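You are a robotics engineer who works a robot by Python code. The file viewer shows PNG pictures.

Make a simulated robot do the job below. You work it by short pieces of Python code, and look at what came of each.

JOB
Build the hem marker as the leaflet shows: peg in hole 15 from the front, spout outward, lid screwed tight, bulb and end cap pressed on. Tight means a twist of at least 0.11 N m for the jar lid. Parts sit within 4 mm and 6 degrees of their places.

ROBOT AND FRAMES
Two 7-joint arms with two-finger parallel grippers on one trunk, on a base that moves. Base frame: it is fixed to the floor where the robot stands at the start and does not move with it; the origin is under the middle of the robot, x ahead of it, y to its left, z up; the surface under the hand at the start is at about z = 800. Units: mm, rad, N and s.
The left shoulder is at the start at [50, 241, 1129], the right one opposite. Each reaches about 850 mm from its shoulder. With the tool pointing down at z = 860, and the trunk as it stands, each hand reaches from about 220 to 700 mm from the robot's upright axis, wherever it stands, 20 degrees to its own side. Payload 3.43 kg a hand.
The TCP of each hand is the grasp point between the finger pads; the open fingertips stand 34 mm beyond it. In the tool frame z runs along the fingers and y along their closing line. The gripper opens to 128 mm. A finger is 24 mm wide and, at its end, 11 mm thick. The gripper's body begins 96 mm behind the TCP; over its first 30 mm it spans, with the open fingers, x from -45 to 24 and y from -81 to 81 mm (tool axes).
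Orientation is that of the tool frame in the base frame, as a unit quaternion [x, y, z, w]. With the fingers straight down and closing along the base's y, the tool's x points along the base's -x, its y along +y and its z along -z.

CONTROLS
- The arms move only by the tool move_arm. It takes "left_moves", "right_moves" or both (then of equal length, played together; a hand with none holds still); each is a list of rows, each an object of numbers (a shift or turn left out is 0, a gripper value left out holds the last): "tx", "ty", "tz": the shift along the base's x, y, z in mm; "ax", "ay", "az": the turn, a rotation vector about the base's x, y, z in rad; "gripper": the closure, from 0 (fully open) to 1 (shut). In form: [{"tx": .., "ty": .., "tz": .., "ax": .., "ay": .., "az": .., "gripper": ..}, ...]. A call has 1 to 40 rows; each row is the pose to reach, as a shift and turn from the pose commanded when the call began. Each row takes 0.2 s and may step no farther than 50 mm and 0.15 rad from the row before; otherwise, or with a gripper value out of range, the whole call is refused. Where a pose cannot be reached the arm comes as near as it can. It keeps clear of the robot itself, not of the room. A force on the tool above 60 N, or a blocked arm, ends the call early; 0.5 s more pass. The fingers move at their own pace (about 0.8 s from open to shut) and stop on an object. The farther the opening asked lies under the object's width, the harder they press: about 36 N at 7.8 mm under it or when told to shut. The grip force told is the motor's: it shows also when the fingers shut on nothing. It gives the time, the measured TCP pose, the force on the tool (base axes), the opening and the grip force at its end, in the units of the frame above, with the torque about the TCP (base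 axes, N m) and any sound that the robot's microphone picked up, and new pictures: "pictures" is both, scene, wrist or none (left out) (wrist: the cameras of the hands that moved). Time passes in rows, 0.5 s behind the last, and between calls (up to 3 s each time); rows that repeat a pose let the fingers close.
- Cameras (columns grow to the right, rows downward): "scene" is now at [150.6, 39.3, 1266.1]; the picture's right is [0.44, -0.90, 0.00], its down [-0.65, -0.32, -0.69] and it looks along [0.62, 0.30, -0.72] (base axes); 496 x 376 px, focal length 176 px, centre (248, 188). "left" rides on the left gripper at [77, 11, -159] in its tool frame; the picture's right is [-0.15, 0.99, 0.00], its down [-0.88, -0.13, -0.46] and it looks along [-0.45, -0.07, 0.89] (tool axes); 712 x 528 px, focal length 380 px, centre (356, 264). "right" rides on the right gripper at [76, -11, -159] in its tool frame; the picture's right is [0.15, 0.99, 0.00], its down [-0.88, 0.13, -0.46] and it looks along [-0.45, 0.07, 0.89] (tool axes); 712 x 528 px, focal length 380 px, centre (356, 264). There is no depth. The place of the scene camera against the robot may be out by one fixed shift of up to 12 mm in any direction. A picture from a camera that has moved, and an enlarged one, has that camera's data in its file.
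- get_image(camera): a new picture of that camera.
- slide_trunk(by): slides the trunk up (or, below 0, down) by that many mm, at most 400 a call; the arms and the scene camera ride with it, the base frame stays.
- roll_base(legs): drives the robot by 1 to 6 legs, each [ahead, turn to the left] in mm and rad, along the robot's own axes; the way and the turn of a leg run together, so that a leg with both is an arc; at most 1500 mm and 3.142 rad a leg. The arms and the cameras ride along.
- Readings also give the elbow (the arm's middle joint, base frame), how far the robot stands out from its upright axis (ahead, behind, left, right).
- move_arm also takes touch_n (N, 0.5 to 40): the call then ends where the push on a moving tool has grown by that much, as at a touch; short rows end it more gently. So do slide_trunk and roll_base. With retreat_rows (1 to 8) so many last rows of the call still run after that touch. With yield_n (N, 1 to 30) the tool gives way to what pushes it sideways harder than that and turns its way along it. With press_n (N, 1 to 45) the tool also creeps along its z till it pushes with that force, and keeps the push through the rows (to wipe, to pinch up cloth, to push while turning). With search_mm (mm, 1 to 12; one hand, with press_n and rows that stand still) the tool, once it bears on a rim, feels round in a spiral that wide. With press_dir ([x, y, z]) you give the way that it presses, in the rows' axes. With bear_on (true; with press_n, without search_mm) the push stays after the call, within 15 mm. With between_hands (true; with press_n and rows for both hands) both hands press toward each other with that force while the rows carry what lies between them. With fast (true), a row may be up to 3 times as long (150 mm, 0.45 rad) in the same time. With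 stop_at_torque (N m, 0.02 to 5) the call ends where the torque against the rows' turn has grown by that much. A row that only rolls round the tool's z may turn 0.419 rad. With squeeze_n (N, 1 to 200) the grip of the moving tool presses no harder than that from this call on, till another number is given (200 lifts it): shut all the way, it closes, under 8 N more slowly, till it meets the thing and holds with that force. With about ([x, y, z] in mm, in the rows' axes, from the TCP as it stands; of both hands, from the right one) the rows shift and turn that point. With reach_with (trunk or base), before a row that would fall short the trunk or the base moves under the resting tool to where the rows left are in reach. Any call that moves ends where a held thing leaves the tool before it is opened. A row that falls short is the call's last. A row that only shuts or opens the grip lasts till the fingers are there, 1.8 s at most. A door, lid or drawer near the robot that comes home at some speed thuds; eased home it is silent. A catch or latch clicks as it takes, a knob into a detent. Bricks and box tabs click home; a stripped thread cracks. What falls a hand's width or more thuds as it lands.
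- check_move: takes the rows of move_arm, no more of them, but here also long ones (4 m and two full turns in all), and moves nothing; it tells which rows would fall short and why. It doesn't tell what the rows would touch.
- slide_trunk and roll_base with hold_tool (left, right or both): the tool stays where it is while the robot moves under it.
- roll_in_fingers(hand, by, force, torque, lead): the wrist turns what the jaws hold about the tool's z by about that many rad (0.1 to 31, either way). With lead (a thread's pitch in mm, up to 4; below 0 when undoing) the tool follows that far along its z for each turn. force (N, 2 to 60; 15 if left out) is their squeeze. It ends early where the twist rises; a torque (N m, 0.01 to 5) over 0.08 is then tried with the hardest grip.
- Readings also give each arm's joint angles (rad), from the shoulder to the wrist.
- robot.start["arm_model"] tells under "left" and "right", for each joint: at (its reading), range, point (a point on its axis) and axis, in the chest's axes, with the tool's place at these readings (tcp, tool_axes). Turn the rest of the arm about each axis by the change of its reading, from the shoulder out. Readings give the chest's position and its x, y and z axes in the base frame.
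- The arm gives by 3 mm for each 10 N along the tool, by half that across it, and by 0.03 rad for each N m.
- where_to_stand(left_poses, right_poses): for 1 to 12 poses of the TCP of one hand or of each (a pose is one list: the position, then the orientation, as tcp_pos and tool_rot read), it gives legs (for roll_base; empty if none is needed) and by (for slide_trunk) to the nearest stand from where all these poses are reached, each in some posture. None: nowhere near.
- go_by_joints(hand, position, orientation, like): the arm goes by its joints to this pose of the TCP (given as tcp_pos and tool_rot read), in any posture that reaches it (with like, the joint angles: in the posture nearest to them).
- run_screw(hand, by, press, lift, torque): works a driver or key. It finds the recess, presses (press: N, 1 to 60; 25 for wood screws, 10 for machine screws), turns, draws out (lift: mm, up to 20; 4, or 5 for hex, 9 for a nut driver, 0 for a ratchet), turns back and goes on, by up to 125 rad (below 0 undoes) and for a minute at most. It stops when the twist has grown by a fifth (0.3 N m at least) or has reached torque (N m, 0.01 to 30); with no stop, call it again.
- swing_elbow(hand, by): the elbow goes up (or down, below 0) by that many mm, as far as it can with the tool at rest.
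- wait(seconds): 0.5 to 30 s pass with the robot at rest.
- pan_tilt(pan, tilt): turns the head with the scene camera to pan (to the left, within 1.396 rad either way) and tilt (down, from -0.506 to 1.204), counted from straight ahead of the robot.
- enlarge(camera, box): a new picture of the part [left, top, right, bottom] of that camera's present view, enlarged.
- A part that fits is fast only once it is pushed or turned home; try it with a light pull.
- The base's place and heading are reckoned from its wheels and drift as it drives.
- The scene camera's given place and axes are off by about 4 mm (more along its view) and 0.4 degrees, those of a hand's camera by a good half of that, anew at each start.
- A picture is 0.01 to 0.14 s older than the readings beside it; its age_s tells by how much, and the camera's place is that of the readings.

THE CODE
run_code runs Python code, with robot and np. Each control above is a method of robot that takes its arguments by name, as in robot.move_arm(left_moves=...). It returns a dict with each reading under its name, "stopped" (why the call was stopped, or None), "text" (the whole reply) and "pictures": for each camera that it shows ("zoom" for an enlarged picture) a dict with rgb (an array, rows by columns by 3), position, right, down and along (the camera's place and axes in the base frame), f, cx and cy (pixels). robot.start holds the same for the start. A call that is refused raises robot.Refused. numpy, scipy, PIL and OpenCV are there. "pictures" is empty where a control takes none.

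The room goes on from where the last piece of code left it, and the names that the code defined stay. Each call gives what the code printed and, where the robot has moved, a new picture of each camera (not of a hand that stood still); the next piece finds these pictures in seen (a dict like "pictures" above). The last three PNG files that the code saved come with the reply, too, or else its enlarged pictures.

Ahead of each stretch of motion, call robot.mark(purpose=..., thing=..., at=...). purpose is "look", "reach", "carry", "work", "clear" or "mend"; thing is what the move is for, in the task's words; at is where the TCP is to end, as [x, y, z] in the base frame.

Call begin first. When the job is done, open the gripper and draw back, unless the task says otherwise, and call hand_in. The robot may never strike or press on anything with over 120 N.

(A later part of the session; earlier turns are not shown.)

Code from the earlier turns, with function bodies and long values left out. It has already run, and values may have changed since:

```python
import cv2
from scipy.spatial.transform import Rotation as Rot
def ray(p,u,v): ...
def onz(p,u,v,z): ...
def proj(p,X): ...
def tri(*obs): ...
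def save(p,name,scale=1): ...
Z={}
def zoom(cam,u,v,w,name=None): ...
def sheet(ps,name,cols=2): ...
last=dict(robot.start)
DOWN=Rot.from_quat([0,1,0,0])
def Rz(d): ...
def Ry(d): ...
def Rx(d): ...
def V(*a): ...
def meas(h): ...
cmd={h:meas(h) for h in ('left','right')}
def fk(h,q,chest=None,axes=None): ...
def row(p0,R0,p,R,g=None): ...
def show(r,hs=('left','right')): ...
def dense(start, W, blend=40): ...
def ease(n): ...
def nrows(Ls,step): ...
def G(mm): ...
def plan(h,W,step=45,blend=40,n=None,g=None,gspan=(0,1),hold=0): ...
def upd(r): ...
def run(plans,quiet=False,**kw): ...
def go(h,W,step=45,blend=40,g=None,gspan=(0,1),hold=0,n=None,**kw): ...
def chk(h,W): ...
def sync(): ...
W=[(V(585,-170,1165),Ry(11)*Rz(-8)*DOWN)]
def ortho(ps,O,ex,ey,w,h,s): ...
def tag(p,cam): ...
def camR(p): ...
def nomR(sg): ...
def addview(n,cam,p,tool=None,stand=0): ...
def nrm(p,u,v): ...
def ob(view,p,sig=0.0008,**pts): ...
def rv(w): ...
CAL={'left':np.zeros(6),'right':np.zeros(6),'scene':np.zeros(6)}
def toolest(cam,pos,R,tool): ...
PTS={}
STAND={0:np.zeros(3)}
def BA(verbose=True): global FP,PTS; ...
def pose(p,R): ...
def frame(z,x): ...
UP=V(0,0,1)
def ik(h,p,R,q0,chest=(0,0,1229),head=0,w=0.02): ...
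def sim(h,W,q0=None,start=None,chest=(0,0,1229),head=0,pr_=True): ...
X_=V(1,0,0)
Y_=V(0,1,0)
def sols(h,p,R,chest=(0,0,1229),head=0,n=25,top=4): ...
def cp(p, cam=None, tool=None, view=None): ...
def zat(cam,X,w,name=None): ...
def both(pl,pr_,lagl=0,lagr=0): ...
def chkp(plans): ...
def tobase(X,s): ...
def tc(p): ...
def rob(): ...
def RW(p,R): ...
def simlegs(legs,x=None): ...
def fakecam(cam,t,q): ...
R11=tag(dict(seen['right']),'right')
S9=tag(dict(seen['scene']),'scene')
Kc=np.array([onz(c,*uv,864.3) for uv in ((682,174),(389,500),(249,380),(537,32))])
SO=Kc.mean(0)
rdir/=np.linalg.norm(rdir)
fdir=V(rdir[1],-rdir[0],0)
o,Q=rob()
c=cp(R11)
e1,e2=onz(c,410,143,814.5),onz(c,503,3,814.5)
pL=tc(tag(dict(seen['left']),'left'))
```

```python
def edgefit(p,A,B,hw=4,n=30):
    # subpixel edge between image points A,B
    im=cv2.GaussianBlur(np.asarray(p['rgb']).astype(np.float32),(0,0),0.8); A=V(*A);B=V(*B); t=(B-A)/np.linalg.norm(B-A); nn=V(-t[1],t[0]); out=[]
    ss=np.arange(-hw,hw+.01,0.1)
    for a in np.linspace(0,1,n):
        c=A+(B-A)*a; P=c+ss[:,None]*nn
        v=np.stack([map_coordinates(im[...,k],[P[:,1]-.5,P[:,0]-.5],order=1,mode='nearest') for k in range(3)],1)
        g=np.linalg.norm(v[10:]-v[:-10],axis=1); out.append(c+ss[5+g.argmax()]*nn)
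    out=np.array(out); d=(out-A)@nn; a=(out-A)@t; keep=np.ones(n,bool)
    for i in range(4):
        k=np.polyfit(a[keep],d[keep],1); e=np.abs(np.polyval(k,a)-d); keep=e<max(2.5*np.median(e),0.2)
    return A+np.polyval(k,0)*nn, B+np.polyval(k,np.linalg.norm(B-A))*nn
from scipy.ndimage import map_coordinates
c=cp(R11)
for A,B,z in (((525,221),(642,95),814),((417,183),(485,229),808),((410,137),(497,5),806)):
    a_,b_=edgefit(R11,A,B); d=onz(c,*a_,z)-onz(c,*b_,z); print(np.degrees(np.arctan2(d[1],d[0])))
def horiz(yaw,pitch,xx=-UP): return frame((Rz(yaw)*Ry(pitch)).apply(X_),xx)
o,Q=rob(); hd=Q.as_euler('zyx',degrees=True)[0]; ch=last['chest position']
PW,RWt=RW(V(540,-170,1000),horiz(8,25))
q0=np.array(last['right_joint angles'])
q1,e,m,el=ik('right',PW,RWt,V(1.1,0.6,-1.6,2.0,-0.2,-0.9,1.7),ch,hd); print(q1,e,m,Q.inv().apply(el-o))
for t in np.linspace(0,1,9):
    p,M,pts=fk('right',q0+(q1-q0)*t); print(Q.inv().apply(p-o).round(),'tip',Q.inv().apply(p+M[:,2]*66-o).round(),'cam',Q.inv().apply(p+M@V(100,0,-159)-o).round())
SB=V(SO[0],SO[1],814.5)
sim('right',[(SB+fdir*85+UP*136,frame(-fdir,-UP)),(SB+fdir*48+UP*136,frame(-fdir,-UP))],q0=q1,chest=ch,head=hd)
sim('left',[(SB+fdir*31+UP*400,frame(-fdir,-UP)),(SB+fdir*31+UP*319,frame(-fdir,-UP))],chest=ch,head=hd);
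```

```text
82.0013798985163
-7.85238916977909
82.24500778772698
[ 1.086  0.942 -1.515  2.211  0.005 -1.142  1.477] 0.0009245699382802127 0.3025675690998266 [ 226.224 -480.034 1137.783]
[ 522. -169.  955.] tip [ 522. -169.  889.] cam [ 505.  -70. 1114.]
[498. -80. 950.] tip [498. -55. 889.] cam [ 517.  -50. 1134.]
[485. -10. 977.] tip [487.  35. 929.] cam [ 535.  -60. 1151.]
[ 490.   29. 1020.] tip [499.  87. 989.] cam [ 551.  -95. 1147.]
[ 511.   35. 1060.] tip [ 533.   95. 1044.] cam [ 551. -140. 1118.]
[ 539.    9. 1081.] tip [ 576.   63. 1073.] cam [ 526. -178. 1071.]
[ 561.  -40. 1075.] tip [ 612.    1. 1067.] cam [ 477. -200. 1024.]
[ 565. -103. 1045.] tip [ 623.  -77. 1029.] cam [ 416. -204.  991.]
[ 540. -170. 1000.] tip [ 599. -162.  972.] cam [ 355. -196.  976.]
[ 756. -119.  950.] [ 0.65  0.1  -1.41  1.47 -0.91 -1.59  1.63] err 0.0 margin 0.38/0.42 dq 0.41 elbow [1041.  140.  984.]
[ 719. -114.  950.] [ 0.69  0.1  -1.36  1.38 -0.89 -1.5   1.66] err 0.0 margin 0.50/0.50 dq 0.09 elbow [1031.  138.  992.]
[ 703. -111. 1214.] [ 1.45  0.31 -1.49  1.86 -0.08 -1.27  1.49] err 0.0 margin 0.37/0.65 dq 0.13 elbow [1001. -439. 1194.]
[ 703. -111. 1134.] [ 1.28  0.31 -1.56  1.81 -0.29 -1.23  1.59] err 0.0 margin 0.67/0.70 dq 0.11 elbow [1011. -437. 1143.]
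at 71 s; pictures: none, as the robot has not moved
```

```python
ang=-7.95; fdir=Rz(ang).apply(X_); rdir=Rz(ang).apply(Y_); RH=frame(-fdir,-UP)
Wa=[RW(V(560,-160,985),horiz(78,50)),RW(V(570,-150,990),horiz(58,22))]
Wb=[RW(V(555,-150,975),horiz(25,12)),RW(V(535,-130,955),horiz(-10,3)),(SB+fdir*85+UP*136,RH),(SB+fdir*48+UP*136,RH)]
sim('right',Wa+Wb,chest=ch,head=hd)
chkp({'right':plan('right',Wa+Wb)})
```

```text
[735.  10. 985.] [ 2.06  0.67 -2.57  1.91 -1.79  0.08 -3.  ] err 107.6 margin 0.00/0.00 dq 0.49 elbow [ 983.  308. 1331.]
[726.  -1. 990.] [ 1.73  0.91 -2.3   1.66 -2.5  -0.36 -2.31] err 21.4 margin 0.00/0.27 dq 1.11 elbow [1004.  362. 1248.]
[741.   1. 975.] [ 0.09  0.55 -0.4   2.01 -2.86  0.48 -2.86] err 0.0 margin 0.00/0.00 dq 0.79 elbow [1171.  302.  964.]
[763. -16. 955.] [-0.15  0.23 -0.12  1.98 -2.86  0.31 -3.  ] err 149.3 margin 0.00/0.00 dq 0.18 elbow [1250.  221.  927.]
[ 756. -119.  950.] [-0.01  0.12 -0.27  1.74 -2.86  0.12 -3.  ] err 213.6 margin 0.00/0.00 dq 0.14 elbow [1212.  181.  921.]
[ 720. -113.  950.] [ 0.1   0.11 -0.28  1.61 -2.86  0.11 -3.  ] err 205.4 margin 0.00/0.00 dq 0.12 elbow [1178.  175.  924.]
39 right hand would fall short: row 17, 18, 19, 20, 21, 22, 23, 24, 25, 26, 27, 32, 33, 34, 35, 36, 37, 38, 39 (row 17: joint 7 at its end (1 is at the shoulder); short by 2.0 mm and 0.105 rad; another posture of the arm reaches the last pose; with reach_with the robot looks for a place from which the rows are in reach)
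at 71 s; pictures: scene
```

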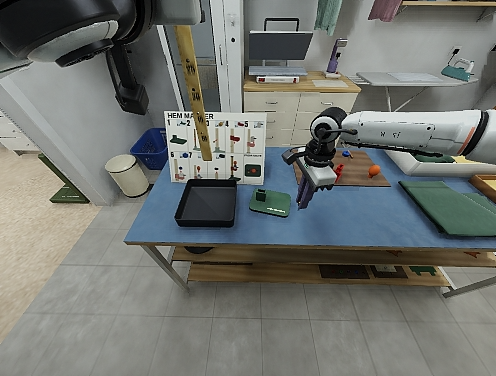

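```python
for tcp_,yw,pt in (((540,-250,980),22,24),((560,-220,980),25,24)):
    PW,RWt=RW(V(*tcp_),horiz(yw,pt))
    q1,e,m,el=ik('right',PW,RWt,V(1.1,0.6,-1.6,2.0,-0.2,-0.6,1.5),ch,hd); print(q1,e,m,Q.inv().apply(el-o))
    for t in np.linspace(0,1,9):
        p,M,pts=fk('right',q0+(q1-q0)*t); print(Q.inv().apply(p-o).round(),'tip',Q.inv().apply(p+M[:,2]*66-o).round(),'cam',Q.inv().apply(p+M@V(100,0,-159)-o).round())
    print('socket px',proj(fakecam('right',PW,RWt.as_quat()),SO))
```

```text
[ 1.325  1.278 -1.844  2.093 -0.184 -0.467  1.626] 0.0003297517246502704 0.4202395141139261 [ 153.39  -532.424 1197.944]
[ 522. -169.  955.] tip [ 522. -169.  889.] cam [ 505.  -70. 1114.]
[ 502. -129.  943.] tip [ 500. -110.  879.] cam [ 528.  -80. 1122.]
[491. -96. 948.] tip [491. -61. 892.] cam [ 552. -112. 1125.]
[491. -76. 965.] tip [497. -29. 919.] cam [ 567. -164. 1113.]
[502. -75. 985.] tip [517. -22. 949.] cam [ 563. -224. 1083.]
[ 520.  -94. 1001.] tip [547. -41. 973.] cam [ 534. -277. 1041.]
[ 537. -132. 1007.] tip [577. -84. 983.] cam [ 485. -312. 1000.]
[ 547. -186.  999.] tip [ 596. -149.  976.] cam [ 425. -325.  968.]
[ 540. -250.  980.] tip [ 596. -227.  953.] cam [ 368. -320.  953.]
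socket px [524.876 144.571]
[ 1.204  1.185 -1.673  2.026 -0.044 -0.444  1.457] 0.00032778669432503995 0.4870394528165938 [ 175.459 -520.872 1179.058]
[ 522. -169.  955.] tip [ 522. -169.  889.] cam [ 505.  -70. 1114.]
[ 499. -118.  944.] tip [497. -98. 882.] cam [ 526.  -73. 1125.]
[488. -77. 954.] tip [486. -39. 900.] cam [ 550.  -99. 1130.]
[490. -52. 976.] tip [494.  -2. 933.] cam [ 569. -145. 1119.]
[ 505.  -48. 1000.] tip [519.   8. 968.] cam [ 570. -200. 1089.]
[ 528.  -66. 1017.] tip [554. -10. 993.] cam [ 548. -251. 1047.]
[ 550. -104. 1020.] tip [ 589.  -55. 1000.] cam [ 504. -286. 1003.]
[ 564. -158. 1007.] tip [ 613. -119.  986.] cam [ 448. -301.  970.]
[ 560. -220.  980.] tip [ 615. -194.  953.] cam [ 391. -299.  953.]
socket px [507.291 132.531]
at 71 s; pictures: none, as the robot has not moved
```

```python
robot.mark(purpose='carry',thing='peg',at=PW.round().tolist())
r=upd(robot.go_by_joints(hand='right',position=PW.tolist(),orientation=RWt.as_quat().tolist(),like=q1.tolist())); show(r,('right',))
cmd['right']=(PW,RWt) if not r['stopped'] else meas('right')
RB=V(318.8,1.2,31.3)   # rule's bottom centre in the left tool
tg=SO+UP*12-RH.apply(RB)
W=[(tg+UP*70,RH),(tg,RH)]
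if not r['stopped'] and chkp({'left':plan('left',W+[(tg-UP*65,RH)])}):
    robot.mark(purpose='carry',thing='rule',at=(tg-UP*62).round().tolist())
    r=go('left',W,step=36,blend=60)
    R12=tag(robot.get_image(camera='right')['pictures']['right'],'right')
    sheet([zat('right',SO+UP*0,130,'R12s'),zat('right',SO+UP*120,160,'R12h'),zat('scene',SO,42,'S12s'),zat('scene',SO+UP*120,50,'S12h')],'a.png')
```

```text
Traceback (most recent call last):
  File "code45", line 3, in <module>
    r=upd(robot.go_by_joints(hand='right',position=PW.tolist(),orientation=RWt.as_quat().tolist(),like=q1.tolist())); show(r,('right',))
          ~~~~~~~~~~~~~~~~~~^^^^^^^^^^^^^^^^^^^^^^^^^^^^^^^^^^^^^^^^^^^^^^^^^^^^^^^^^^^^^^^^^^^^^^^^^^^^^^^^^^^^^^^
Refused: it found no way there; nothing moved
at 71 s; pictures: scene
```

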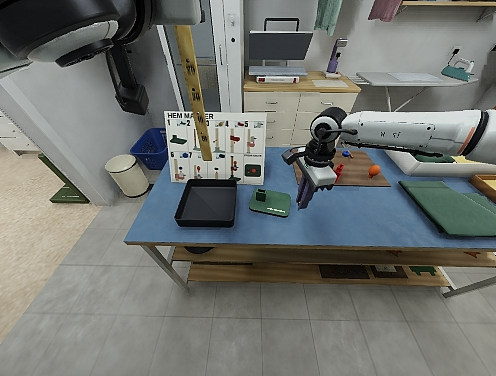

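```python
def jpath(h,q0,q1,pend,Rend,n=8,k=0.5):
    p0,R0=cmd[h]; W=[]
    for t in np.linspace(0,1,n+1)[1:-1]:
        p,M,_=fk(h,q0+(q1-q0)*t); W.append((p*k+(1-k)*(p0+(pend-p0)*t),Rot.from_matrix(M)))
    return W+[(pend,Rend)]
Wb=[(SB+fdir*85+UP*136,RH),(SB+fdir*48+UP*136,RH)]
for k in (0.4,1.0):
    Wa=jpath('right',q0,q1,PW,RWt,k=k)
    sim('right',Wa+Wb,chest=ch,head=hd)
    chkp({'right':plan('right',Wa+Wb)})
```

```text
[779.   8. 953.] [ 1.58  0.68 -1.74  1.47 -1.29  1.22 -0.66] err 0.0 margin 0.70/0.79 dq 0.07 elbow [ 958.  300. 1227.]
[782.  -4. 959.] [ 1.43  0.79 -1.6   1.48 -1.13  1.1  -0.42] err 0.0 margin 0.81/0.91 dq 0.08 elbow [ 979.  330. 1196.]
[779. -11. 969.] [ 1.3   0.89 -1.51  1.51 -0.94  0.94 -0.16] err 0.0 margin 0.95/1.00 dq 0.09 elbow [1003.  354. 1174.]
[770. -10. 981.] [ 1.19  0.98 -1.47  1.58 -0.74  0.73  0.13] err 0.0 margin 0.94/0.94 dq 0.10 elbow [1027.  375. 1161.]
[757.   0. 989.] [ 1.11  1.06 -1.46  1.67 -0.54  0.48  0.41] err 0.0 margin 0.84/0.84 dq 0.10 elbow [1049.  393. 1157.]
[743.  18. 992.] [ 1.06  1.13 -1.47  1.79 -0.32  0.2   0.69] err 0.0 margin 0.72/0.72 dq 0.10 elbow [1067.  406. 1158.]
[732.  42. 989.] [ 1.    1.17 -1.44  1.92 -0.04 -0.11  0.89] err 0.0 margin 0.60/0.60 dq 0.11 elbow [1081.  413. 1156.]
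[727.  70. 980.] [ 0.87  1.17 -1.28  2.03  0.15 -0.45  1.15] err 0.0 margin 0.49/0.49 dq 0.11 elbow [1090.  415. 1145.]
[ 756. -119.  950.] [ 0.61  0.1  -1.37  1.48 -0.95 -1.55  1.61] err 0.0 margin 0.44/0.46 dq 0.40 elbow [1049.  142.  978.]
[ 720. -113.  950.] [ 0.66  0.1  -1.33  1.39 -0.92 -1.47  1.64] err 0.0 margin 0.50/0.50 dq 0.09 elbow [1037.  140.  987.]
41 right hand would fall short: row 24, 34, 35, 36, 37, 38, 39, 40 (row 24: joint 5 at its end (1 is at the shoulder); short by 1.0 mm and 1.292 rad; another posture of the arm reaches the last pose; with reach_with the robot looks for a place from which the rows are in reach)
[800. -24. 944.] [ 1.57  0.63 -1.77  1.54 -1.32  1.17 -0.54] err 0.0 margin 0.71/0.80 dq 0.11 elbow [ 952.  287. 1226.]
[816. -64. 954.] [ 1.45  0.72 -1.65  1.61 -1.21  0.98 -0.22] err 0.0 margin 0.84/0.90 dq 0.12 elbow [ 966.  310. 1198.]
[817. -89. 976.] [ 1.35  0.8  -1.58  1.68 -1.09  0.77  0.11] err 0.0 margin 0.83/0.83 dq 0.12 elbow [ 983.  331. 1178.]
[ 802.  -94. 1000.] [ 1.31  0.87 -1.6   1.75 -0.93  0.51  0.44] err 0.0 margin 0.76/0.76 dq 0.11 elbow [ 999.  350. 1174.]
[ 777.  -79. 1017.] [ 1.32  0.95 -1.66  1.82 -0.74  0.25  0.74] err 0.0 margin 0.70/0.70 dq 0.11 elbow [1014.  368. 1179.]
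[ 751.  -44. 1020.] [ 1.33  1.02 -1.73  1.89 -0.5   0.    0.99] err 0.0 margin 0.63/0.63 dq 0.10 elbow [1030.  384. 1184.]
[ 731.    8. 1007.] [ 1.25  1.11 -1.68  1.96 -0.19 -0.22  1.14] err 0.0 margin 0.56/0.56 dq 0.11 elbow [1052.  400. 1178.]
[727.  70. 980.] [ 1.11  1.19 -1.56  2.03  0.01 -0.44  1.37] err 0.0 margin 0.49/0.49 dq 0.08 elbow [1078.  415. 1170.]
[ 756. -119.  950.] [ 0.67  0.11 -1.44  1.48 -0.89 -1.6   1.65] err 0.0 margin 0.41/0.41 dq 0.42 elbow [1035.  144.  988.]
[ 720. -113.  950.] [ 0.67  0.1  -1.35  1.39 -0.9  -1.48  1.65] err 0.0 margin 0.51/0.51 dq 0.12 elbow [1034.  141.  990.]
41 right hand would fall short: row 24, 34, 35, 36, 37, 38, 39, 40 (row 24: joint 5 at its end (1 is at the shoulder); short by 2.0 mm and 1.134 rad; another posture of the arm reaches the last pose; with reach_with the robot looks for a place from which the rows are in reach)
at 71 s; pictures: scene
```

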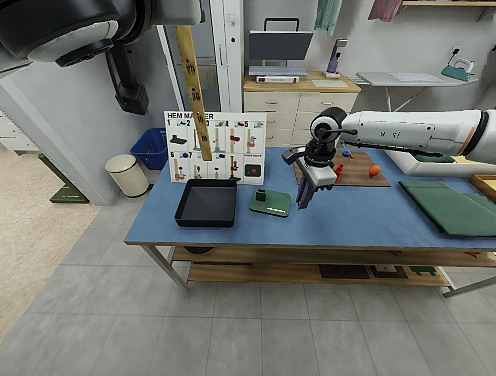

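```python
for tcp_,yw,pt in (((560,-220,980),25,5),((560,-220,980),5,5),((560,-200,1000),25,40),((560,-200,1000),5,35),((560,-170,975),0,10)):
    P_,R_=RW(V(*tcp_),horiz(yw,pt))
    q1,e,m,el=ik('right',P_,R_,V(1.1,0.6,-1.6,2.0,-0.2,-0.6,1.5),ch,hd); print(tcp_,yw,pt,q1.round(2))
    for k in (0.3,):
        Wa=jpath('right',q0,q1,P_,R_,k=k)
        chk('right',Wa+Wb)
```

```text
(560, -220, 980) 25 5 [ 0.66  1.13 -1.26  1.92 -1.1  -0.47  2.21]
right hand would fall short: row 6, 7, 8, 9, 10 (row 6: joint 5 at its end (1 is at the shoulder); short by 5.0 mm and 1.431 rad; another posture of the arm reaches the last pose; with reach_with the robot looks for a place from which the rows are in reach)
(560, -220, 980) 5 5 [ 0.59  0.96 -1.23  2.02 -0.73 -0.94  1.75]
right hand would fall short: row 6, 7, 8, 9 (row 6: joint 3, 5 at its end (1 is at the shoulder); short by 6.0 mm and 1.274 rad; another posture of the arm reaches the last pose; with reach_with the robot looks for a place from which the rows are in reach)
(560, -200, 1000) 25 40 [ 1.49  1.08 -1.73  2.03  0.78 -0.69  0.89]
right hand would fall short: row 6, 9, 10 (row 6: joint 5 at its end (1 is at the shoulder); short by 4.0 mm and 1.047 rad; another posture of the arm reaches the last pose; with reach_with the robot looks for a place from which the rows are in reach)
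(560, -200, 1000) 5 35 [ 1.27  0.96 -1.55  2.13  0.36 -1.12  1.37]
right hand would fall short: row 6, 7, 8 (row 6: joint 3, 5 at its end (1 is at the shoulder); short by 4.0 mm and 0.995 rad; another posture of the arm reaches the last pose; with reach_with the robot looks for a place from which the rows are in reach)
(560, -170, 975) 0 10 [ 0.58  0.74 -1.17  2.02 -0.57 -1.14  1.5 ]
right hand would fall short: row 6, 7, 8, 9 (row 6: joint 3, 5 at its end (1 is at the shoulder); short by 5.0 mm and 1.117 rad; another posture of the arm reaches the last pose; with reach_with the robot looks for a place from which the rows are in reach)
at 71 s; pictures: scene
```

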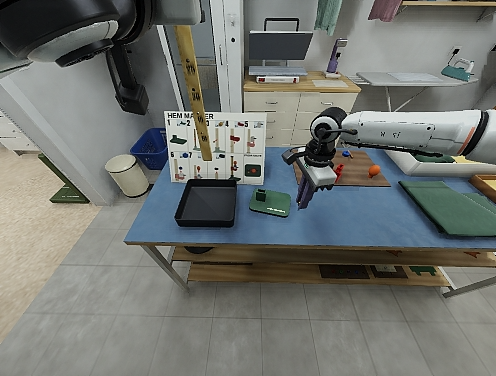

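```python
done=False
for tcp_,yw,pt in (((560,-210,1030),20,30),((560,-210,1080),20,36),((520,-260,1100),20,36)):
    PW,RWt=RW(V(*tcp_),horiz(yw,pt))
    q1,e,m,el=ik('right',PW,RWt,V(1.4,0.9,-1.7,2.0,0.2,-0.7,1.3),ch,hd); print(tcp_,q1.round(2),'socket px',proj(fakecam('right',PW,RWt.as_quat()),SO))
    T=np.array([Q.inv().apply(f_[0]+f_[1][:,2]*66-o) for f_ in (fk('right',q0+(q1-q0)*t) for t in np.linspace(0,1,15))]); print(' tip y max',T[:,1].max().round(),'z min',T[:,2].min().round())
    if T[:,1].max()>55: continue
    robot.mark(purpose='carry',thing='peg',at=PW.round().tolist())
    try:
        r=upd(robot.go_by_joints(hand='right',position=PW.tolist(),orientation=RWt.as_quat().tolist(),like=q1.tolist())); show(r,('right',)); done=True
        cmd['right']=(PW,RWt) if not r['stopped'] else meas('right'); break
    except robot.Refused as ex_: print(' refused',ex_)
```

```text
(560, -210, 1030) [ 1.46  1.15 -1.73  2.13  0.42 -0.69  1.21] socket px [515.344  90.577]
 tip y max 39.0 z min 889.0
 refused it found no way there; nothing moved
(560, -210, 1080) [ 1.76  1.13 -1.82  2.12  0.84 -0.78  1.  ] socket px [507.504  64.566]
 tip y max 48.0 z min 889.0
 refused it found no way there; nothing moved
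(520, -260, 1100) [ 1.87  1.36 -1.86  2.24  1.   -0.76  0.8 ] socket px [514.146  87.267]
 tip y max 17.0 z min 889.0
 refused it found no way there; nothing moved
at 71 s; pictures: scene
```

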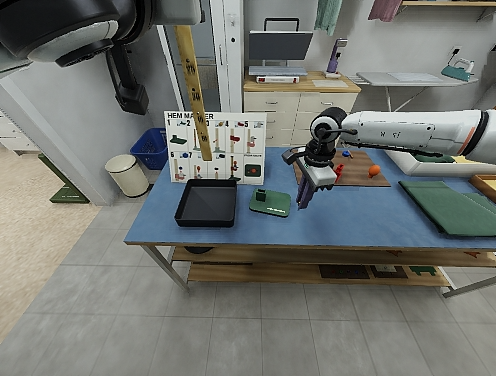

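```python
PW,RWt=RW(V(560,-210,1030),horiz(18,30))
q1,e,m,el=ik('right',PW,RWt,V(1.4,0.9,-1.7,2.0,0.2,-0.7,1.3),ch,hd)
Wa=jpath('right',q0,q1,PW,RWt,k=0.4)[:4]
Wa=[(w[0]+UP*6*(i+1),w[1]) for i,w in enumerate(Wa)]
pl=plan('right',Wa)
if chkp({'right':pl}):
    robot.mark(purpose='carry',thing='peg',at=PW.round().tolist())
    r=run({'right':pl})
    q0=np.array(last['right_joint angles'])
    q1,e,m,el=ik('right',PW,RWt,np.r_[q0[:4],0.3,-0.7,1.3],ch,hd); print(q1)
    T=np.array([Q.inv().apply(f_[0]+f_[1][:,2]*66-o) for f_ in (fk('right',q0+(q1-q0)*t) for t in np.linspace(0,1,15))]); print(' tip y max',T[:,1].max().round(),'z min',T[:,2].min().round())
    if T[:,1].max()<55:
        try:
            r=upd(robot.go_by_joints(hand='right',position=PW.tolist(),orientation=RWt.as_quat().tolist(),like=q1.tolist())); show(r,('right',))
            cmd['right']=(PW,RWt) if not r['stopped'] else meas('right')
        except robot.Refused as ex_: print(' refused',ex_)
```

```text
18 every row is in reach
t 75.2 stopped None
right [765.5, -25.1, 1050.0] [0.005, 0.818, -0.564, -0.108] F [0.9, -0.6, -0.9] M [-0.06, 0.02, -0.01] open 14.3 grip 36.4 q [1.321, 1.035, -1.555, 1.684, -0.499, 0.595, 0.005] elb [1033.1, 387.0, 1191.3]
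chest [1309.7, -82.3, 1229.5] base [1308.0, -83.2, -3.025]
>> right joints allow a turn about the tool's z of: [3.84, -3.316]
>> stops so far: 3
[ 1.293  1.142 -1.542  2.142  0.421 -0.766  1.167]
 tip y max -58.0 z min 997.0
 refused it found no way there; nothing moved
at 75 s; pictures: scene, right, left
```

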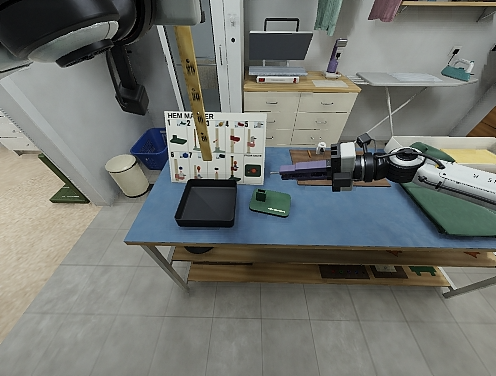

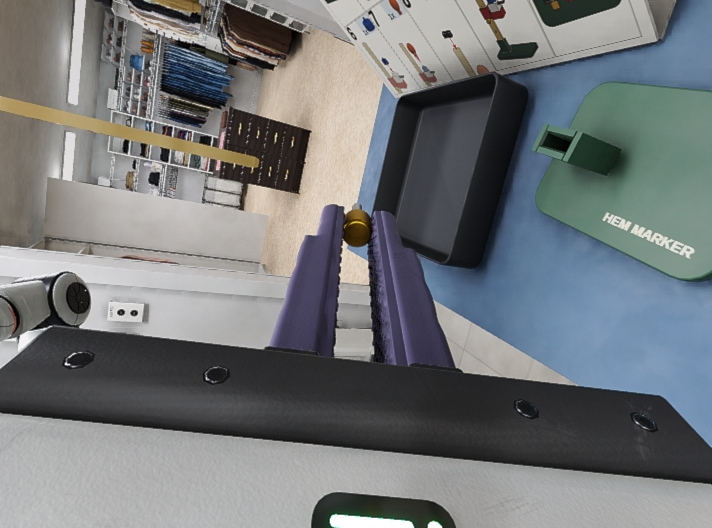

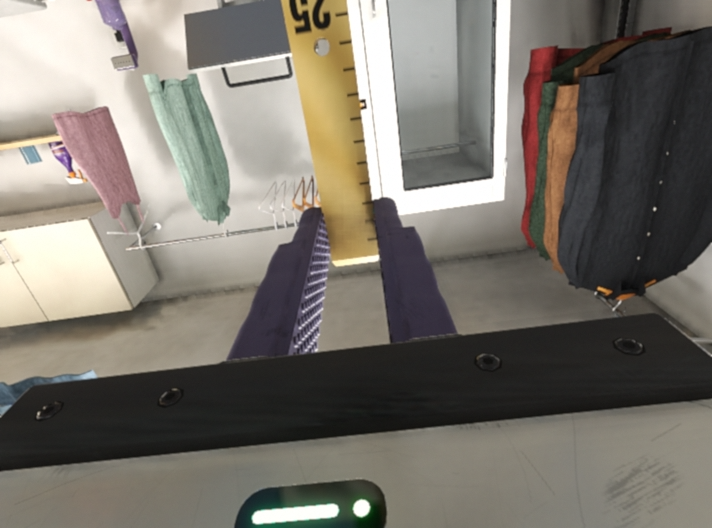

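```python
RB=V(318.8,1.2,31.3)
tL,RL=meas('left'); endp=tL+RL.apply(RB)
R12=tag(dict(seen['right']),'right')
sheet([zat('right',SO-UP*20,130,'R12s'),zat('right',endp+UP*20,89,'R12e'),zat('scene',SO,42,'S12s'),zat('scene',endp+UP*30,42,'S12e')],'a.png')
TL12=cp(tag(dict(seen['left']),'left'))['T']; print(TL12)
def rulept(T,x,y,z): return T[0]+T[1]@V(x,y,z)
for nm_,pp in dict(a=(318.8,-10.3,27.8),b=(318.8,-10.3,34.8),c=(318.8,12.7,27.8)).items():
    print(nm_,proj(cp(Z['R12e']),rulept(TL12,*pp)),proj(cp(Z['S12e']),rulept(TL12,*pp)))
print([proj(cp(Z['R12s']),k).round() for k in Kc],[proj(cp(Z['S12s']),k).round() for k in Kc])
```

```text
(array([ 786.818, -264.543, 1379.099]), array([[-0.001,  0.116, -0.993],
       [-0.003, -0.993, -0.116],
       [-1.   ,  0.003,  0.001]]))
a [536.382 324.497] [316.106 300.325]
b [545.987 266.032] [320.469 282.913]
c [504.502 321.282] [221.602 299.749]
[array([208., 125.]), array([414., 179.]), array([330., 339.]), array([134., 274.])] [array([196., 152.]), array([307., 175.]), array([294., 222.]), array([181., 200.])]
at 75 s; pictures: a.png
```

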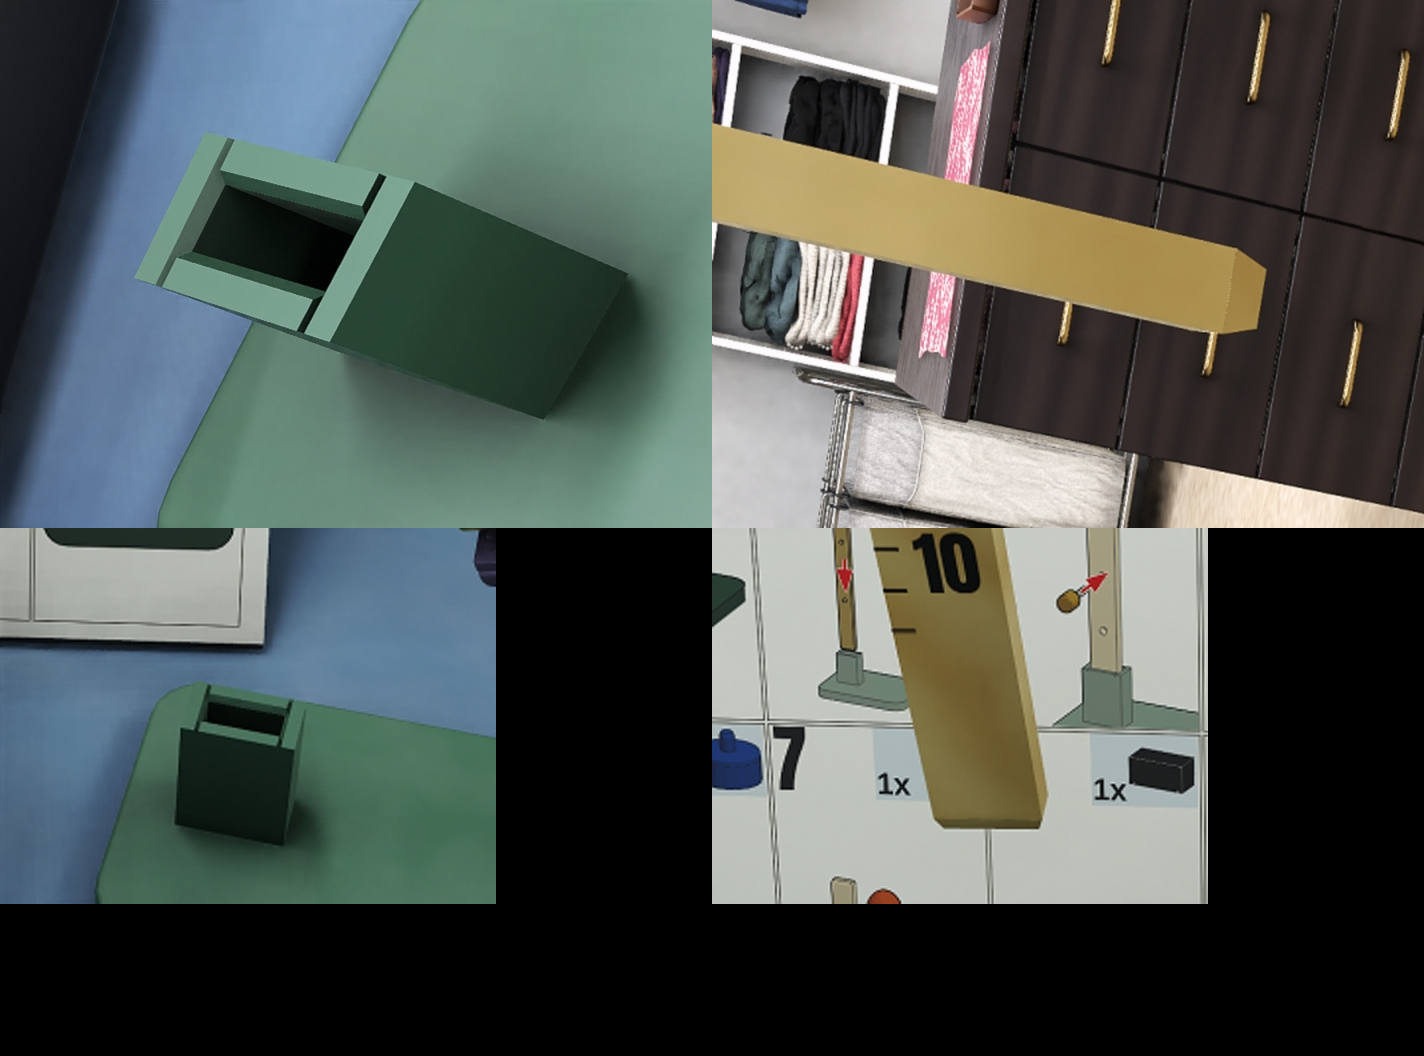

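```python
RB=V(319.5,0.5,31.2)
SO=V(671.6,-106.7,864.3)
tg=SO+UP*10-RH.apply(RB)
W=[(tg+UP*70,RH),(tg,RH)]
if chkp({'left':plan('left',W+[(tg-UP*65,RH)])}):
    robot.mark(purpose='carry',thing='rule',at=(tg-UP*60).round().tolist())
    r=go('left',W,step=34,blend=60)
    R13=tag(robot.get_image(camera='right')['pictures']['right'],'right')
    sheet([zat('right',SO+UP*0,104,'R13s'),R13,zat('scene',SO,42,'S13s'),zat('scene',SO+UP*120,100,'S13h')],'a.png')
```

```text
10 every row is in reach
t 77.8 stopped None
left [701.6, -109.6, 1192.1] [-0.705, 0.05, 0.706, 0.051] F [0.4, 0.1, -0.1] M [0.02, 0.0, -0.03] open 24.8 grip 36.4 q [1.396, 0.302, -1.499, 1.847, -0.138, -1.271, 1.508] elb [1002.1, -436.1, 1176.7]
chest [1309.5, -81.8, 1227.8] base [1308.0, -83.2, -3.025]
>> left joints allow a turn about the tool's z of: [5.585, -2.618]
>> stops so far: 3
at 78 s; pictures: scene, left, a.png
```

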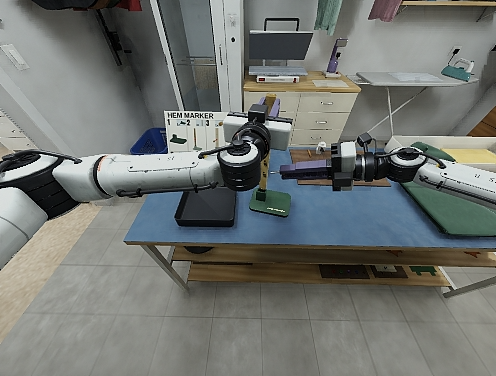

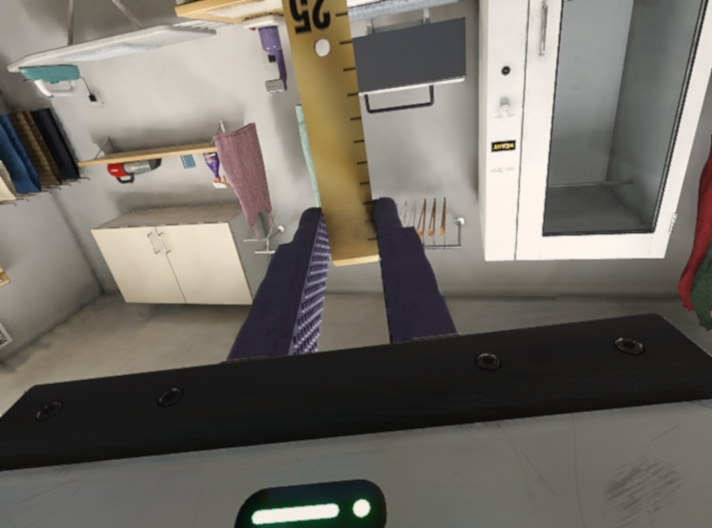

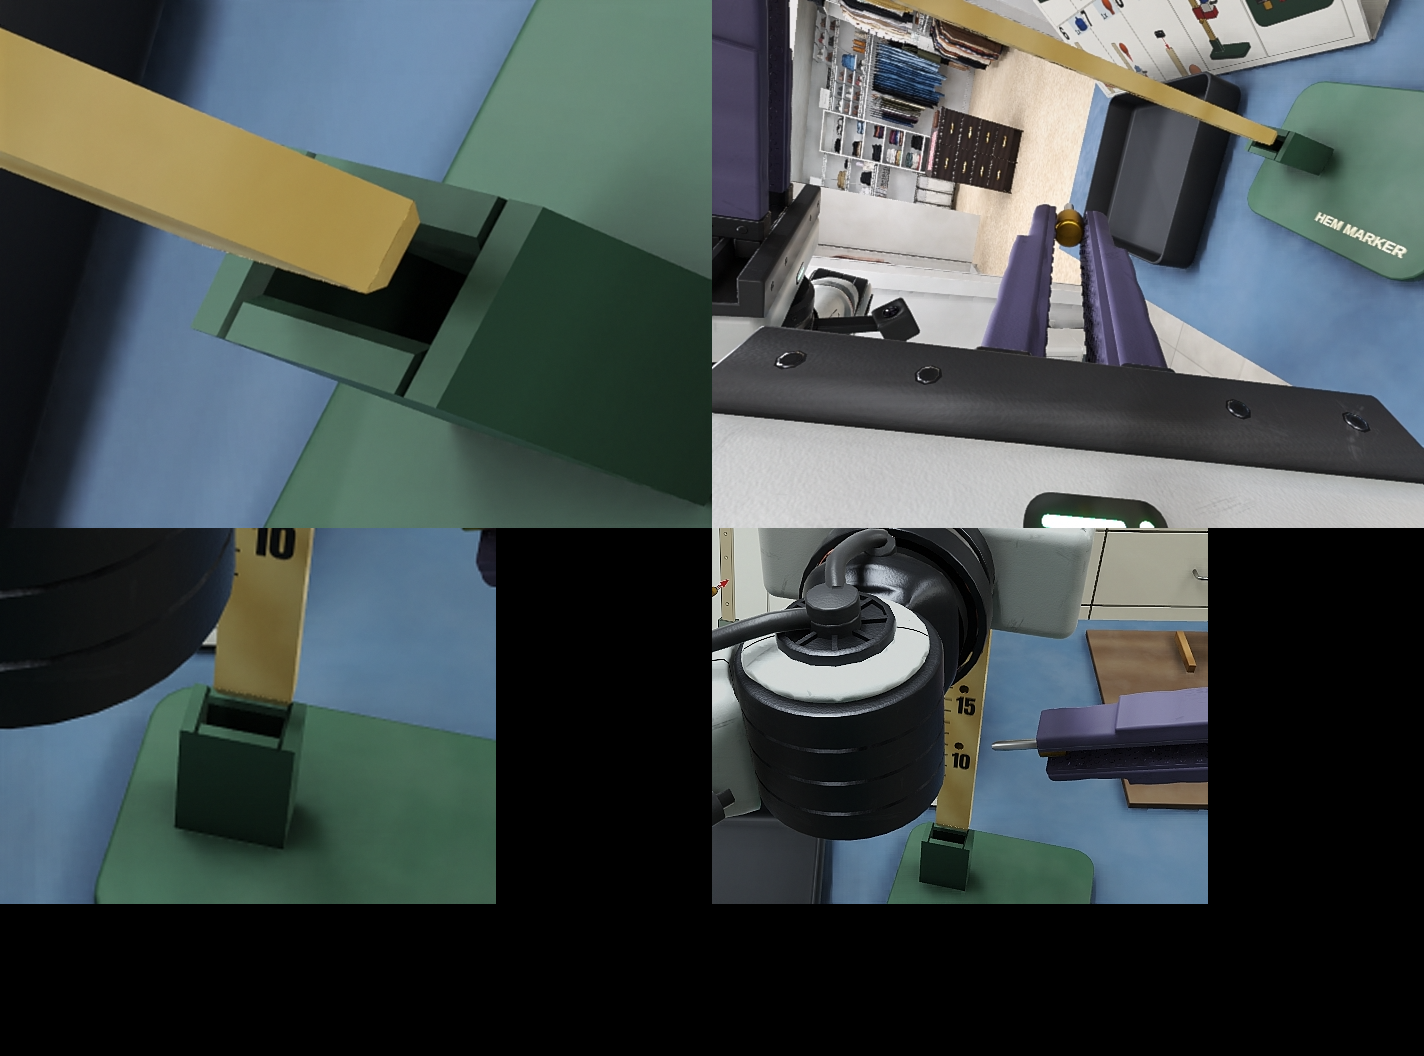

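```python
def frz(d): return V(d@fdir,d@rdir,d[2]).round(2)
a=cp(Z['R13s']); s_=cp(Z['S13s'])
k2,e2=tri((a,436,407),(s_,294,224)); cr,e1=tri((a,367,293),(s_,292,172)); print(k2,e2,cr,e1,frz(cr-k2))
k1_=onz(a,542,207,864.3); k2_=onz(a,436,407,864.3)
for z in (877,879): print(z,frz((onz(a,413,201,z)+onz(a,367,293,z))/2-(k1_+k2_)/2), frz((onz(s_,292,172,z)+onz(s_,214,160,z))/2-(onz(s_,294,224,864.3)+onz(s_,180,203,864.3))/2))
```

```text
[685.5 -89.4 863.8] [0.2, 0.2] [676.6 -91.5 878.6] [0.5, 0.5] [-8.52 -3.31 14.8 ]
877 [-2.36 -4.83 12.7 ] [-10.44   2.5   12.7 ]
879 [-2.21 -3.04 14.7 ] [-8.52  2.77 14.7 ]
at 78 s; pictures: none, as the robot has not moved
```

```python
p1=cmd['left'][0]+fdir*2.2-rdir*2.9
robot.mark(purpose='carry',thing='rule',at=(p1-UP*60).round().tolist())
pl=[(p1-UP*d,RH,None) for d in (3,8,13,18,23,28,33,38,43,48,53,57,60,63,66)]
r=run({'left':pl},touch_n=10)
sheet([zat('right',SO+UP*0,200,'R14s'),zat('scene',SO+UP*30,70,'S14s')],'a.png')
```

```text
t 81.1 stopped None
left [705.0, -114.1, 1132.8] [-0.704, 0.046, 0.707, 0.05] F [0.1, 1.4, 6.5] M [0.25, -0.13, -0.02] open 24.8 grip 36.0 q [1.272, 0.312, -1.566, 1.815, -0.305, -1.248, 1.592] elb [1010.9, -438.2, 1139.1]
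chest [1311.3, -83.2, 1229.8] base [1308.0, -83.3, -3.025]
>> left joints allow a turn about the tool's z of: [5.585, -2.443]
>> stops so far: 3
at 81 s; pictures: scene, left, a.png
```

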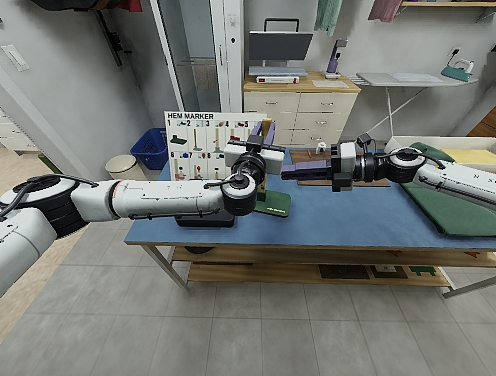

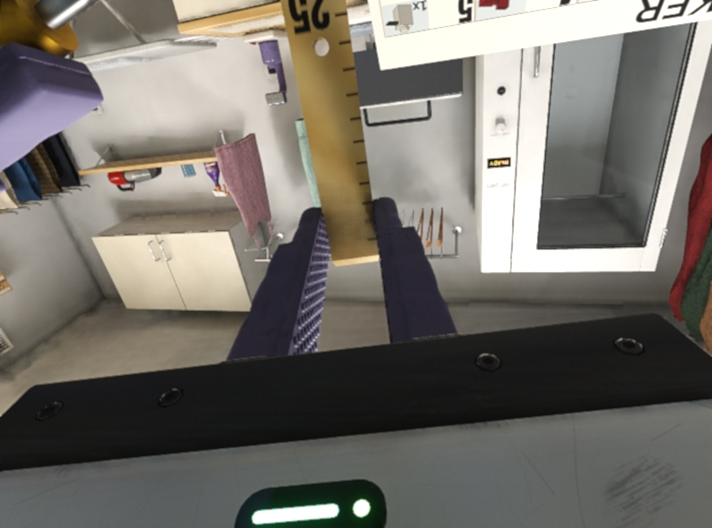

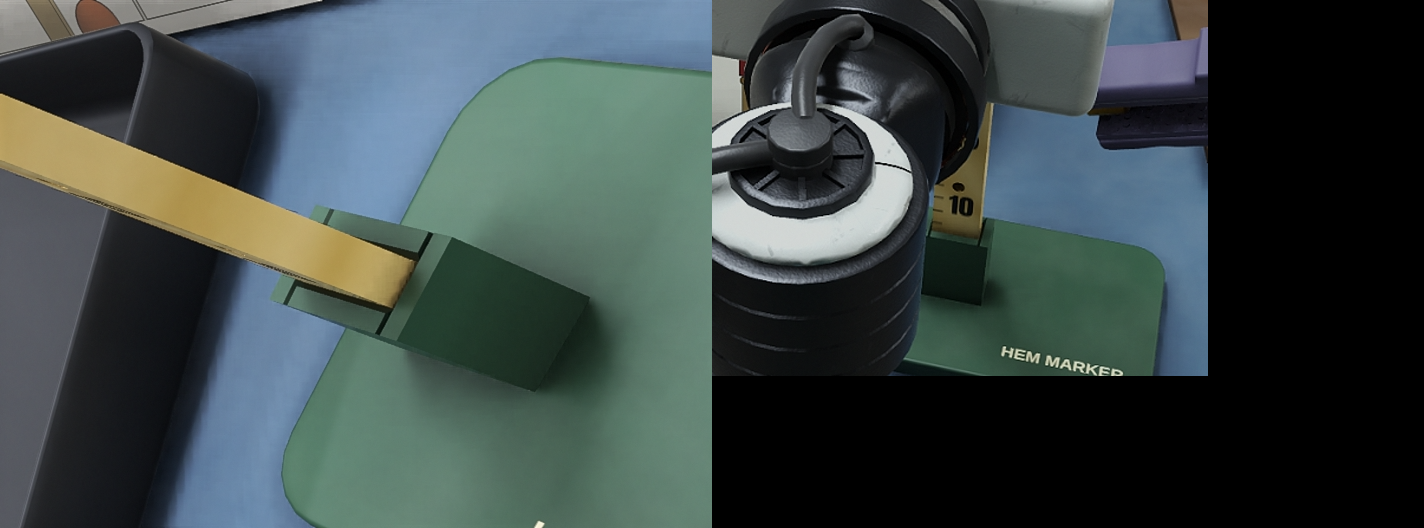

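```python
robot.mark(purpose='work',thing='rule',at=[704,-112,1131])
p1=cmd['left'][0]+rdir*1.8-fdir*0.6
r=run({'left':[(p1,RH,None)]*5},press_n=22,press_dir=[0,0,-1],bear_on=True)
sheet([zat('right',SO+UP*0,200,'R15s'),zat('scene',SO+UP*30,70,'S15s')],'a.png')
```

```text
t 82.4 stopped None
left [704.7, -112.3, 1132.2] [-0.692, 0.047, 0.718, 0.049] F [0.7, -0.4, 20.9] M [0.18, 0.4, 0.0] open 24.8 grip 36.3 q [1.253, 0.304, -1.573, 1.796, -0.363, -1.241, 1.611] elb [1011.0, -433.2, 1134.8]
chest [1311.6, -82.6, 1229.5] base [1308.0, -83.2, -3.025]
>> left joints allow a turn about the tool's z of: [5.585, -2.443]
>> stops so far: 3
at 82 s; pictures: scene, left, a.png
```

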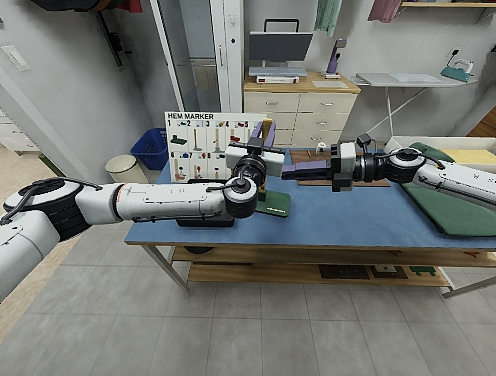

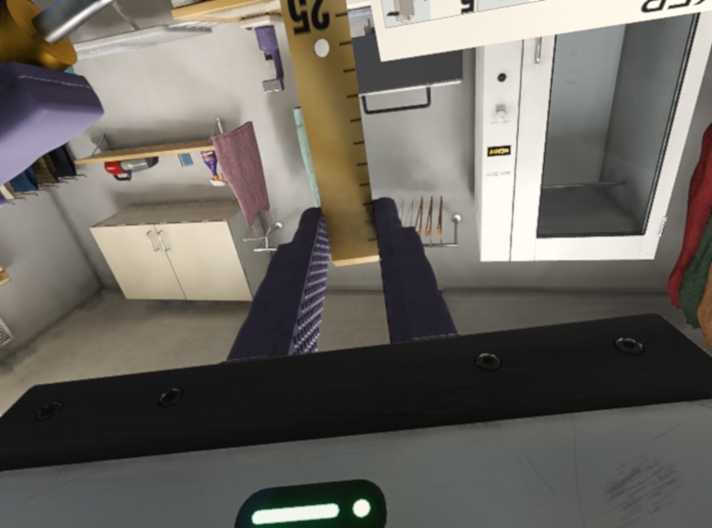

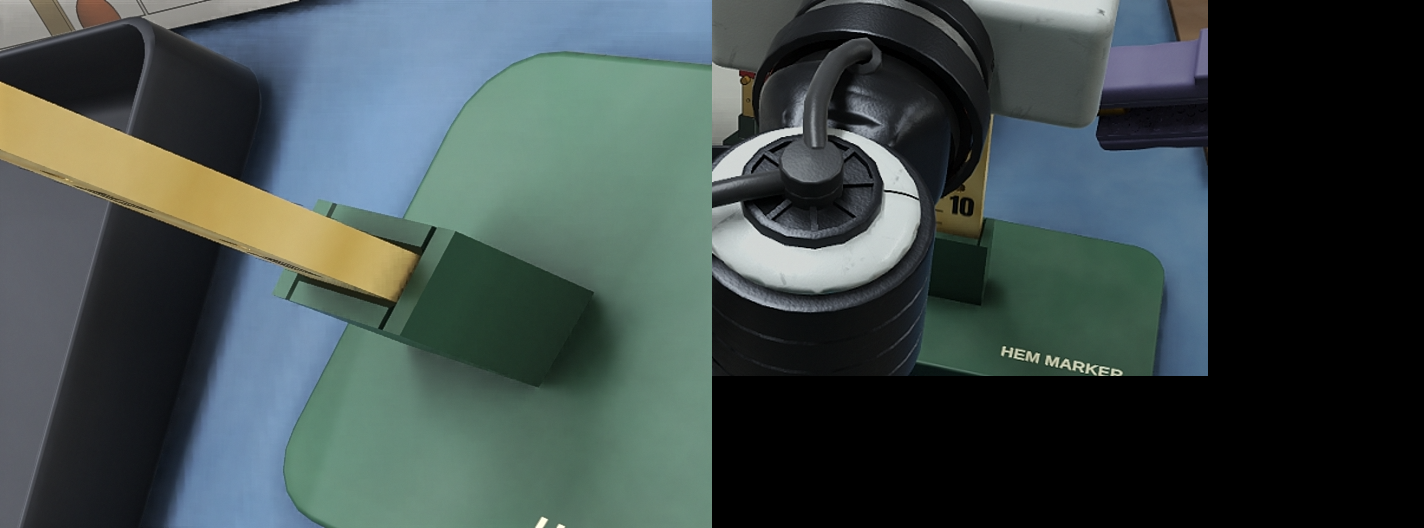

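```python
SB=V(SO[0],SO[1],814.5); H15=SB+UP*136
q0=np.array(last['right_joint angles']); print(q0)
def qW(qs,n=3):
    W=[]
    for a_,b_ in zip(qs[:-1],qs[1:]):
        for t in np.linspace(0,1,n+1)[1:]:
            p,M,_=fk('right',np.array(a_)+(np.array(b_)-np.array(a_))*t); W.append((p,Rot.from_matrix(M)))
    return W
def desc(W):
    for p,R in W:
        z=Q.inv().apply(R.apply(UP)); print('  ',Q.inv().apply(p-o).round(),'yaw %.0f pitch %.0f'%(np.degrees(np.arctan2(z[1],z[0])),-np.degrees(np.arcsin(z[2]))),'x',Q.inv().apply(R.apply(X_)).round(1))
Wb=[(H15+fdir*85,RH),(H15+fdir*48,RH)]
W1=qW([q0,[1.0,1.05,-1.35,1.85,0.5,0.3,-0.2],[0.55,1.0,-1.05,1.95,1.7,0.35,-0.6],[0.4,0.75,-1.0,1.9,2.1,0.8,-1.3]],2)
desc(W1); chkp({'right':plan('right',W1+Wb)}); chk('right',W1+Wb)
W2=qW([q0,[1.3,1.05,-1.555,1.9,-0.5,-0.5,0.5],[0.9,0.75,-1.45,1.95,-0.4,-1.0,1.6]],3)
desc(W2); chkp({'right':plan('right',W2+Wb)}); chk('right',W2+Wb)
```

```text
[ 1.321  1.037 -1.555  1.686 -0.499  0.595  0.003]
   [ 531.  -99. 1086.] yaw 67 pitch 4 x [ 0.9 -0.4 -0.2]
   [ 540. -103. 1088.] yaw 57 pitch -2 x [ 0.7 -0.4 -0.6]
   [ 542. -114. 1081.] yaw 48 pitch -8 x [ 0.4 -0.2 -0.9]
   [ 547. -142. 1042.] yaw 36 pitch -6 x [ 0.   0.2 -1. ]
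   [ 563. -152. 1034.] yaw 23 pitch -9 x [ 0.1  0.2 -1. ]
   [ 571. -171.  996.] yaw 9 pitch -5 x [ 0.1  0.1 -1. ]
25 every row is in reach
every row is in reach
   [ 582. -129. 1073.] yaw 55 pitch 14 x [ 0.8 -0.6  0.1]
   [ 619. -156. 1102.] yaw 38 pitch 7 x [ 0.6 -0.8  0. ]
   [ 639. -197. 1132.] yaw 22 pitch 0 x [ 0.4 -0.9 -0.2]
   [ 630. -169. 1083.] yaw 19 pitch 3 x [ 0.2 -0.8 -0.6]
   [ 612. -144. 1031.] yaw 15 pitch 7 x [ 0.  -0.5 -0.9]
   [ 584. -121.  980.] yaw 11 pitch 13 x [-0.2 -0.  -1. ]
25 every row is in reach
every row is in reach
at 82 s; pictures: scene
```

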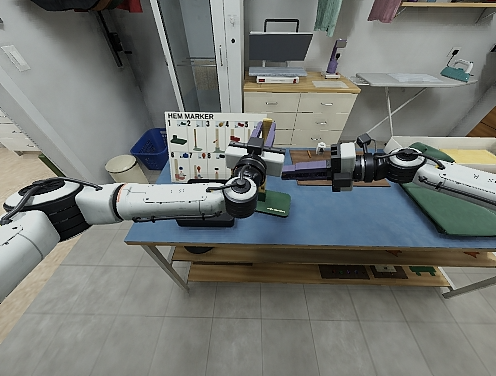

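```python
def hp(t,yw,pt,roll):
    R=horiz(yw,pt)*Rz(roll); return RW(V(*t),R)
print(Q.inv().apply(Wb[0][0]-o))
print('now roll',np.degrees((horiz(70,20).inv()*Q.inv()*cmd['right'][1]).as_rotvec()))
C={}
C['a']=[hp((550,-150,1020),45,0,-40),hp((550,-135,965),10,-2,0)]
C['b']=[hp((560,-150,1020),45,14,-50),hp((555,-135,965),12,5,-5)]
C['c']=qW([q0,[1.12,1.05,-1.555,2.0,-0.5,-0.4,0.9]],2)+[hp((555,-125,960),8,4,0)]
C['d']=[hp((550,-150,990),35,5,-30)]
for k,W in C.items():
    print(k); desc(W); chkp({'right':plan('right',W+Wb,blend=80)})
    chk('right',[x[:2] for x in plan('right',W+Wb,blend=80)]+[RW(V(520,-150,1000),DOWN)])
```

```text
[554.226 -29.597 950.5  ]
now roll [  -1.409   -1.488 -101.169]
a
   [ 548. -149. 1020.] yaw 45 pitch 0 x [ 0.5 -0.5 -0.8]
   [ 548. -134.  965.] yaw 10 pitch -2 x [ 0.  0. -1.]
22 every row is in reach
right hand would fall short: row 23 (row 23: the arm would meet the other arm; short by 59.0 mm and 0.838 rad; another posture of the arm reaches the last pose; with reach_with the robot looks for a place from which the rows are in reach)
b
   [ 558. -149. 1020.] yaw 45 pitch 14 x [ 0.4 -0.7 -0.6]
   [ 553. -134.  965.] yaw 12 pitch 5 x [-0.1 -0.1 -1. ]
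23 every row is in reach
right hand would fall short: row 24 (row 24: the arm would meet the other arm; short by 60.0 mm and 0.838 rad; another posture of the arm reaches the last pose; with reach_with the robot looks for a place from which the rows are in reach)
c
   [ 561. -114. 1041.] yaw 53 pitch 14 x [ 0.7 -0.6 -0.2]
   [ 570. -137. 1037.] yaw 34 pitch 10 x [ 0.3 -0.7 -0.6]
   [ 553. -124.  960.] yaw 8 pitch 4 x [-0.1 -0.  -1. ]
23 every row is in reach
right hand would fall short: row 24 (row 24: the arm would meet the other arm; short by 59.0 mm and 0.838 rad; another posture of the arm reaches the last pose; with reach_with the robot looks for a place from which the rows are in reach)
d
   [ 548. -149.  990.] yaw 35 pitch 5 x [ 0.2 -0.5 -0.9]
22 every row is in reach
right hand would fall short: row 23 (row 23: the arm would meet the other arm; short by 58.0 mm and 0.838 rad; another posture of the arm reaches the last pose; with reach_with the robot looks for a place from which the rows are in reach)
at 82 s; pictures: scene
```

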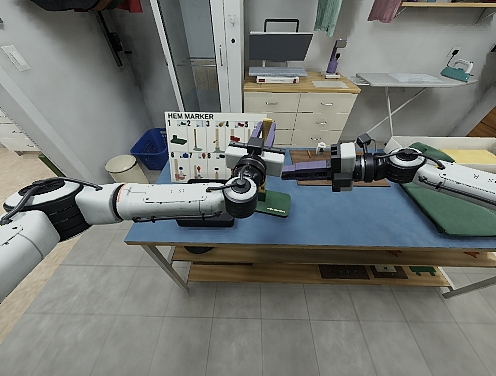

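```python
W=[hp((552,-150,1020),45,14,-50),hp((540,-132,962),12,5,-5)]; Wb=[(H15+fdir*88,RH),(H15+fdir*48,RH)]
if chkp({'right':plan('right',W+Wb,blend=80)}):
    robot.mark(purpose='carry',thing='peg',at=Wb[1][0].round().tolist())
    r=go('right',W,blend=80,step=42)
    R16=tag(robot.get_image(camera='right')['pictures']['right'],'right')
    sheet([zat('right',H15+fdir*5,130,'R16h'),zat('right',SO,130,'R16s'),zat('right',cmd['right'][0]+cmd['right'][1].apply([0,0,45]),100,'R16p'),zat('scene',cmd['right'][0]+cmd['right'][1].apply([0,0,40]),42,'S16p')],'a.png')
```

```text
23 every row is in reach
t 86.7 stopped None
right [761.6, -16.1, 962.9] [0.72, 0.151, -0.672, 0.083] F [0.2, -0.3, -0.7] M [0.01, 0.03, 0.06] open 14.3 grip 35.5 q [-0.075, 0.276, -0.415, 2.002, -0.518, -0.436, 0.637] elb [1227.3, 228.8, 928.1]
chest [1311.5, -82.6, 1229.4] base [1308.0, -83.2, -3.025]
>> right joints allow a turn about the tool's z of: [1.396, -5.236]
>> stops so far: 3
at 87 s; pictures: scene, right, a.png
```

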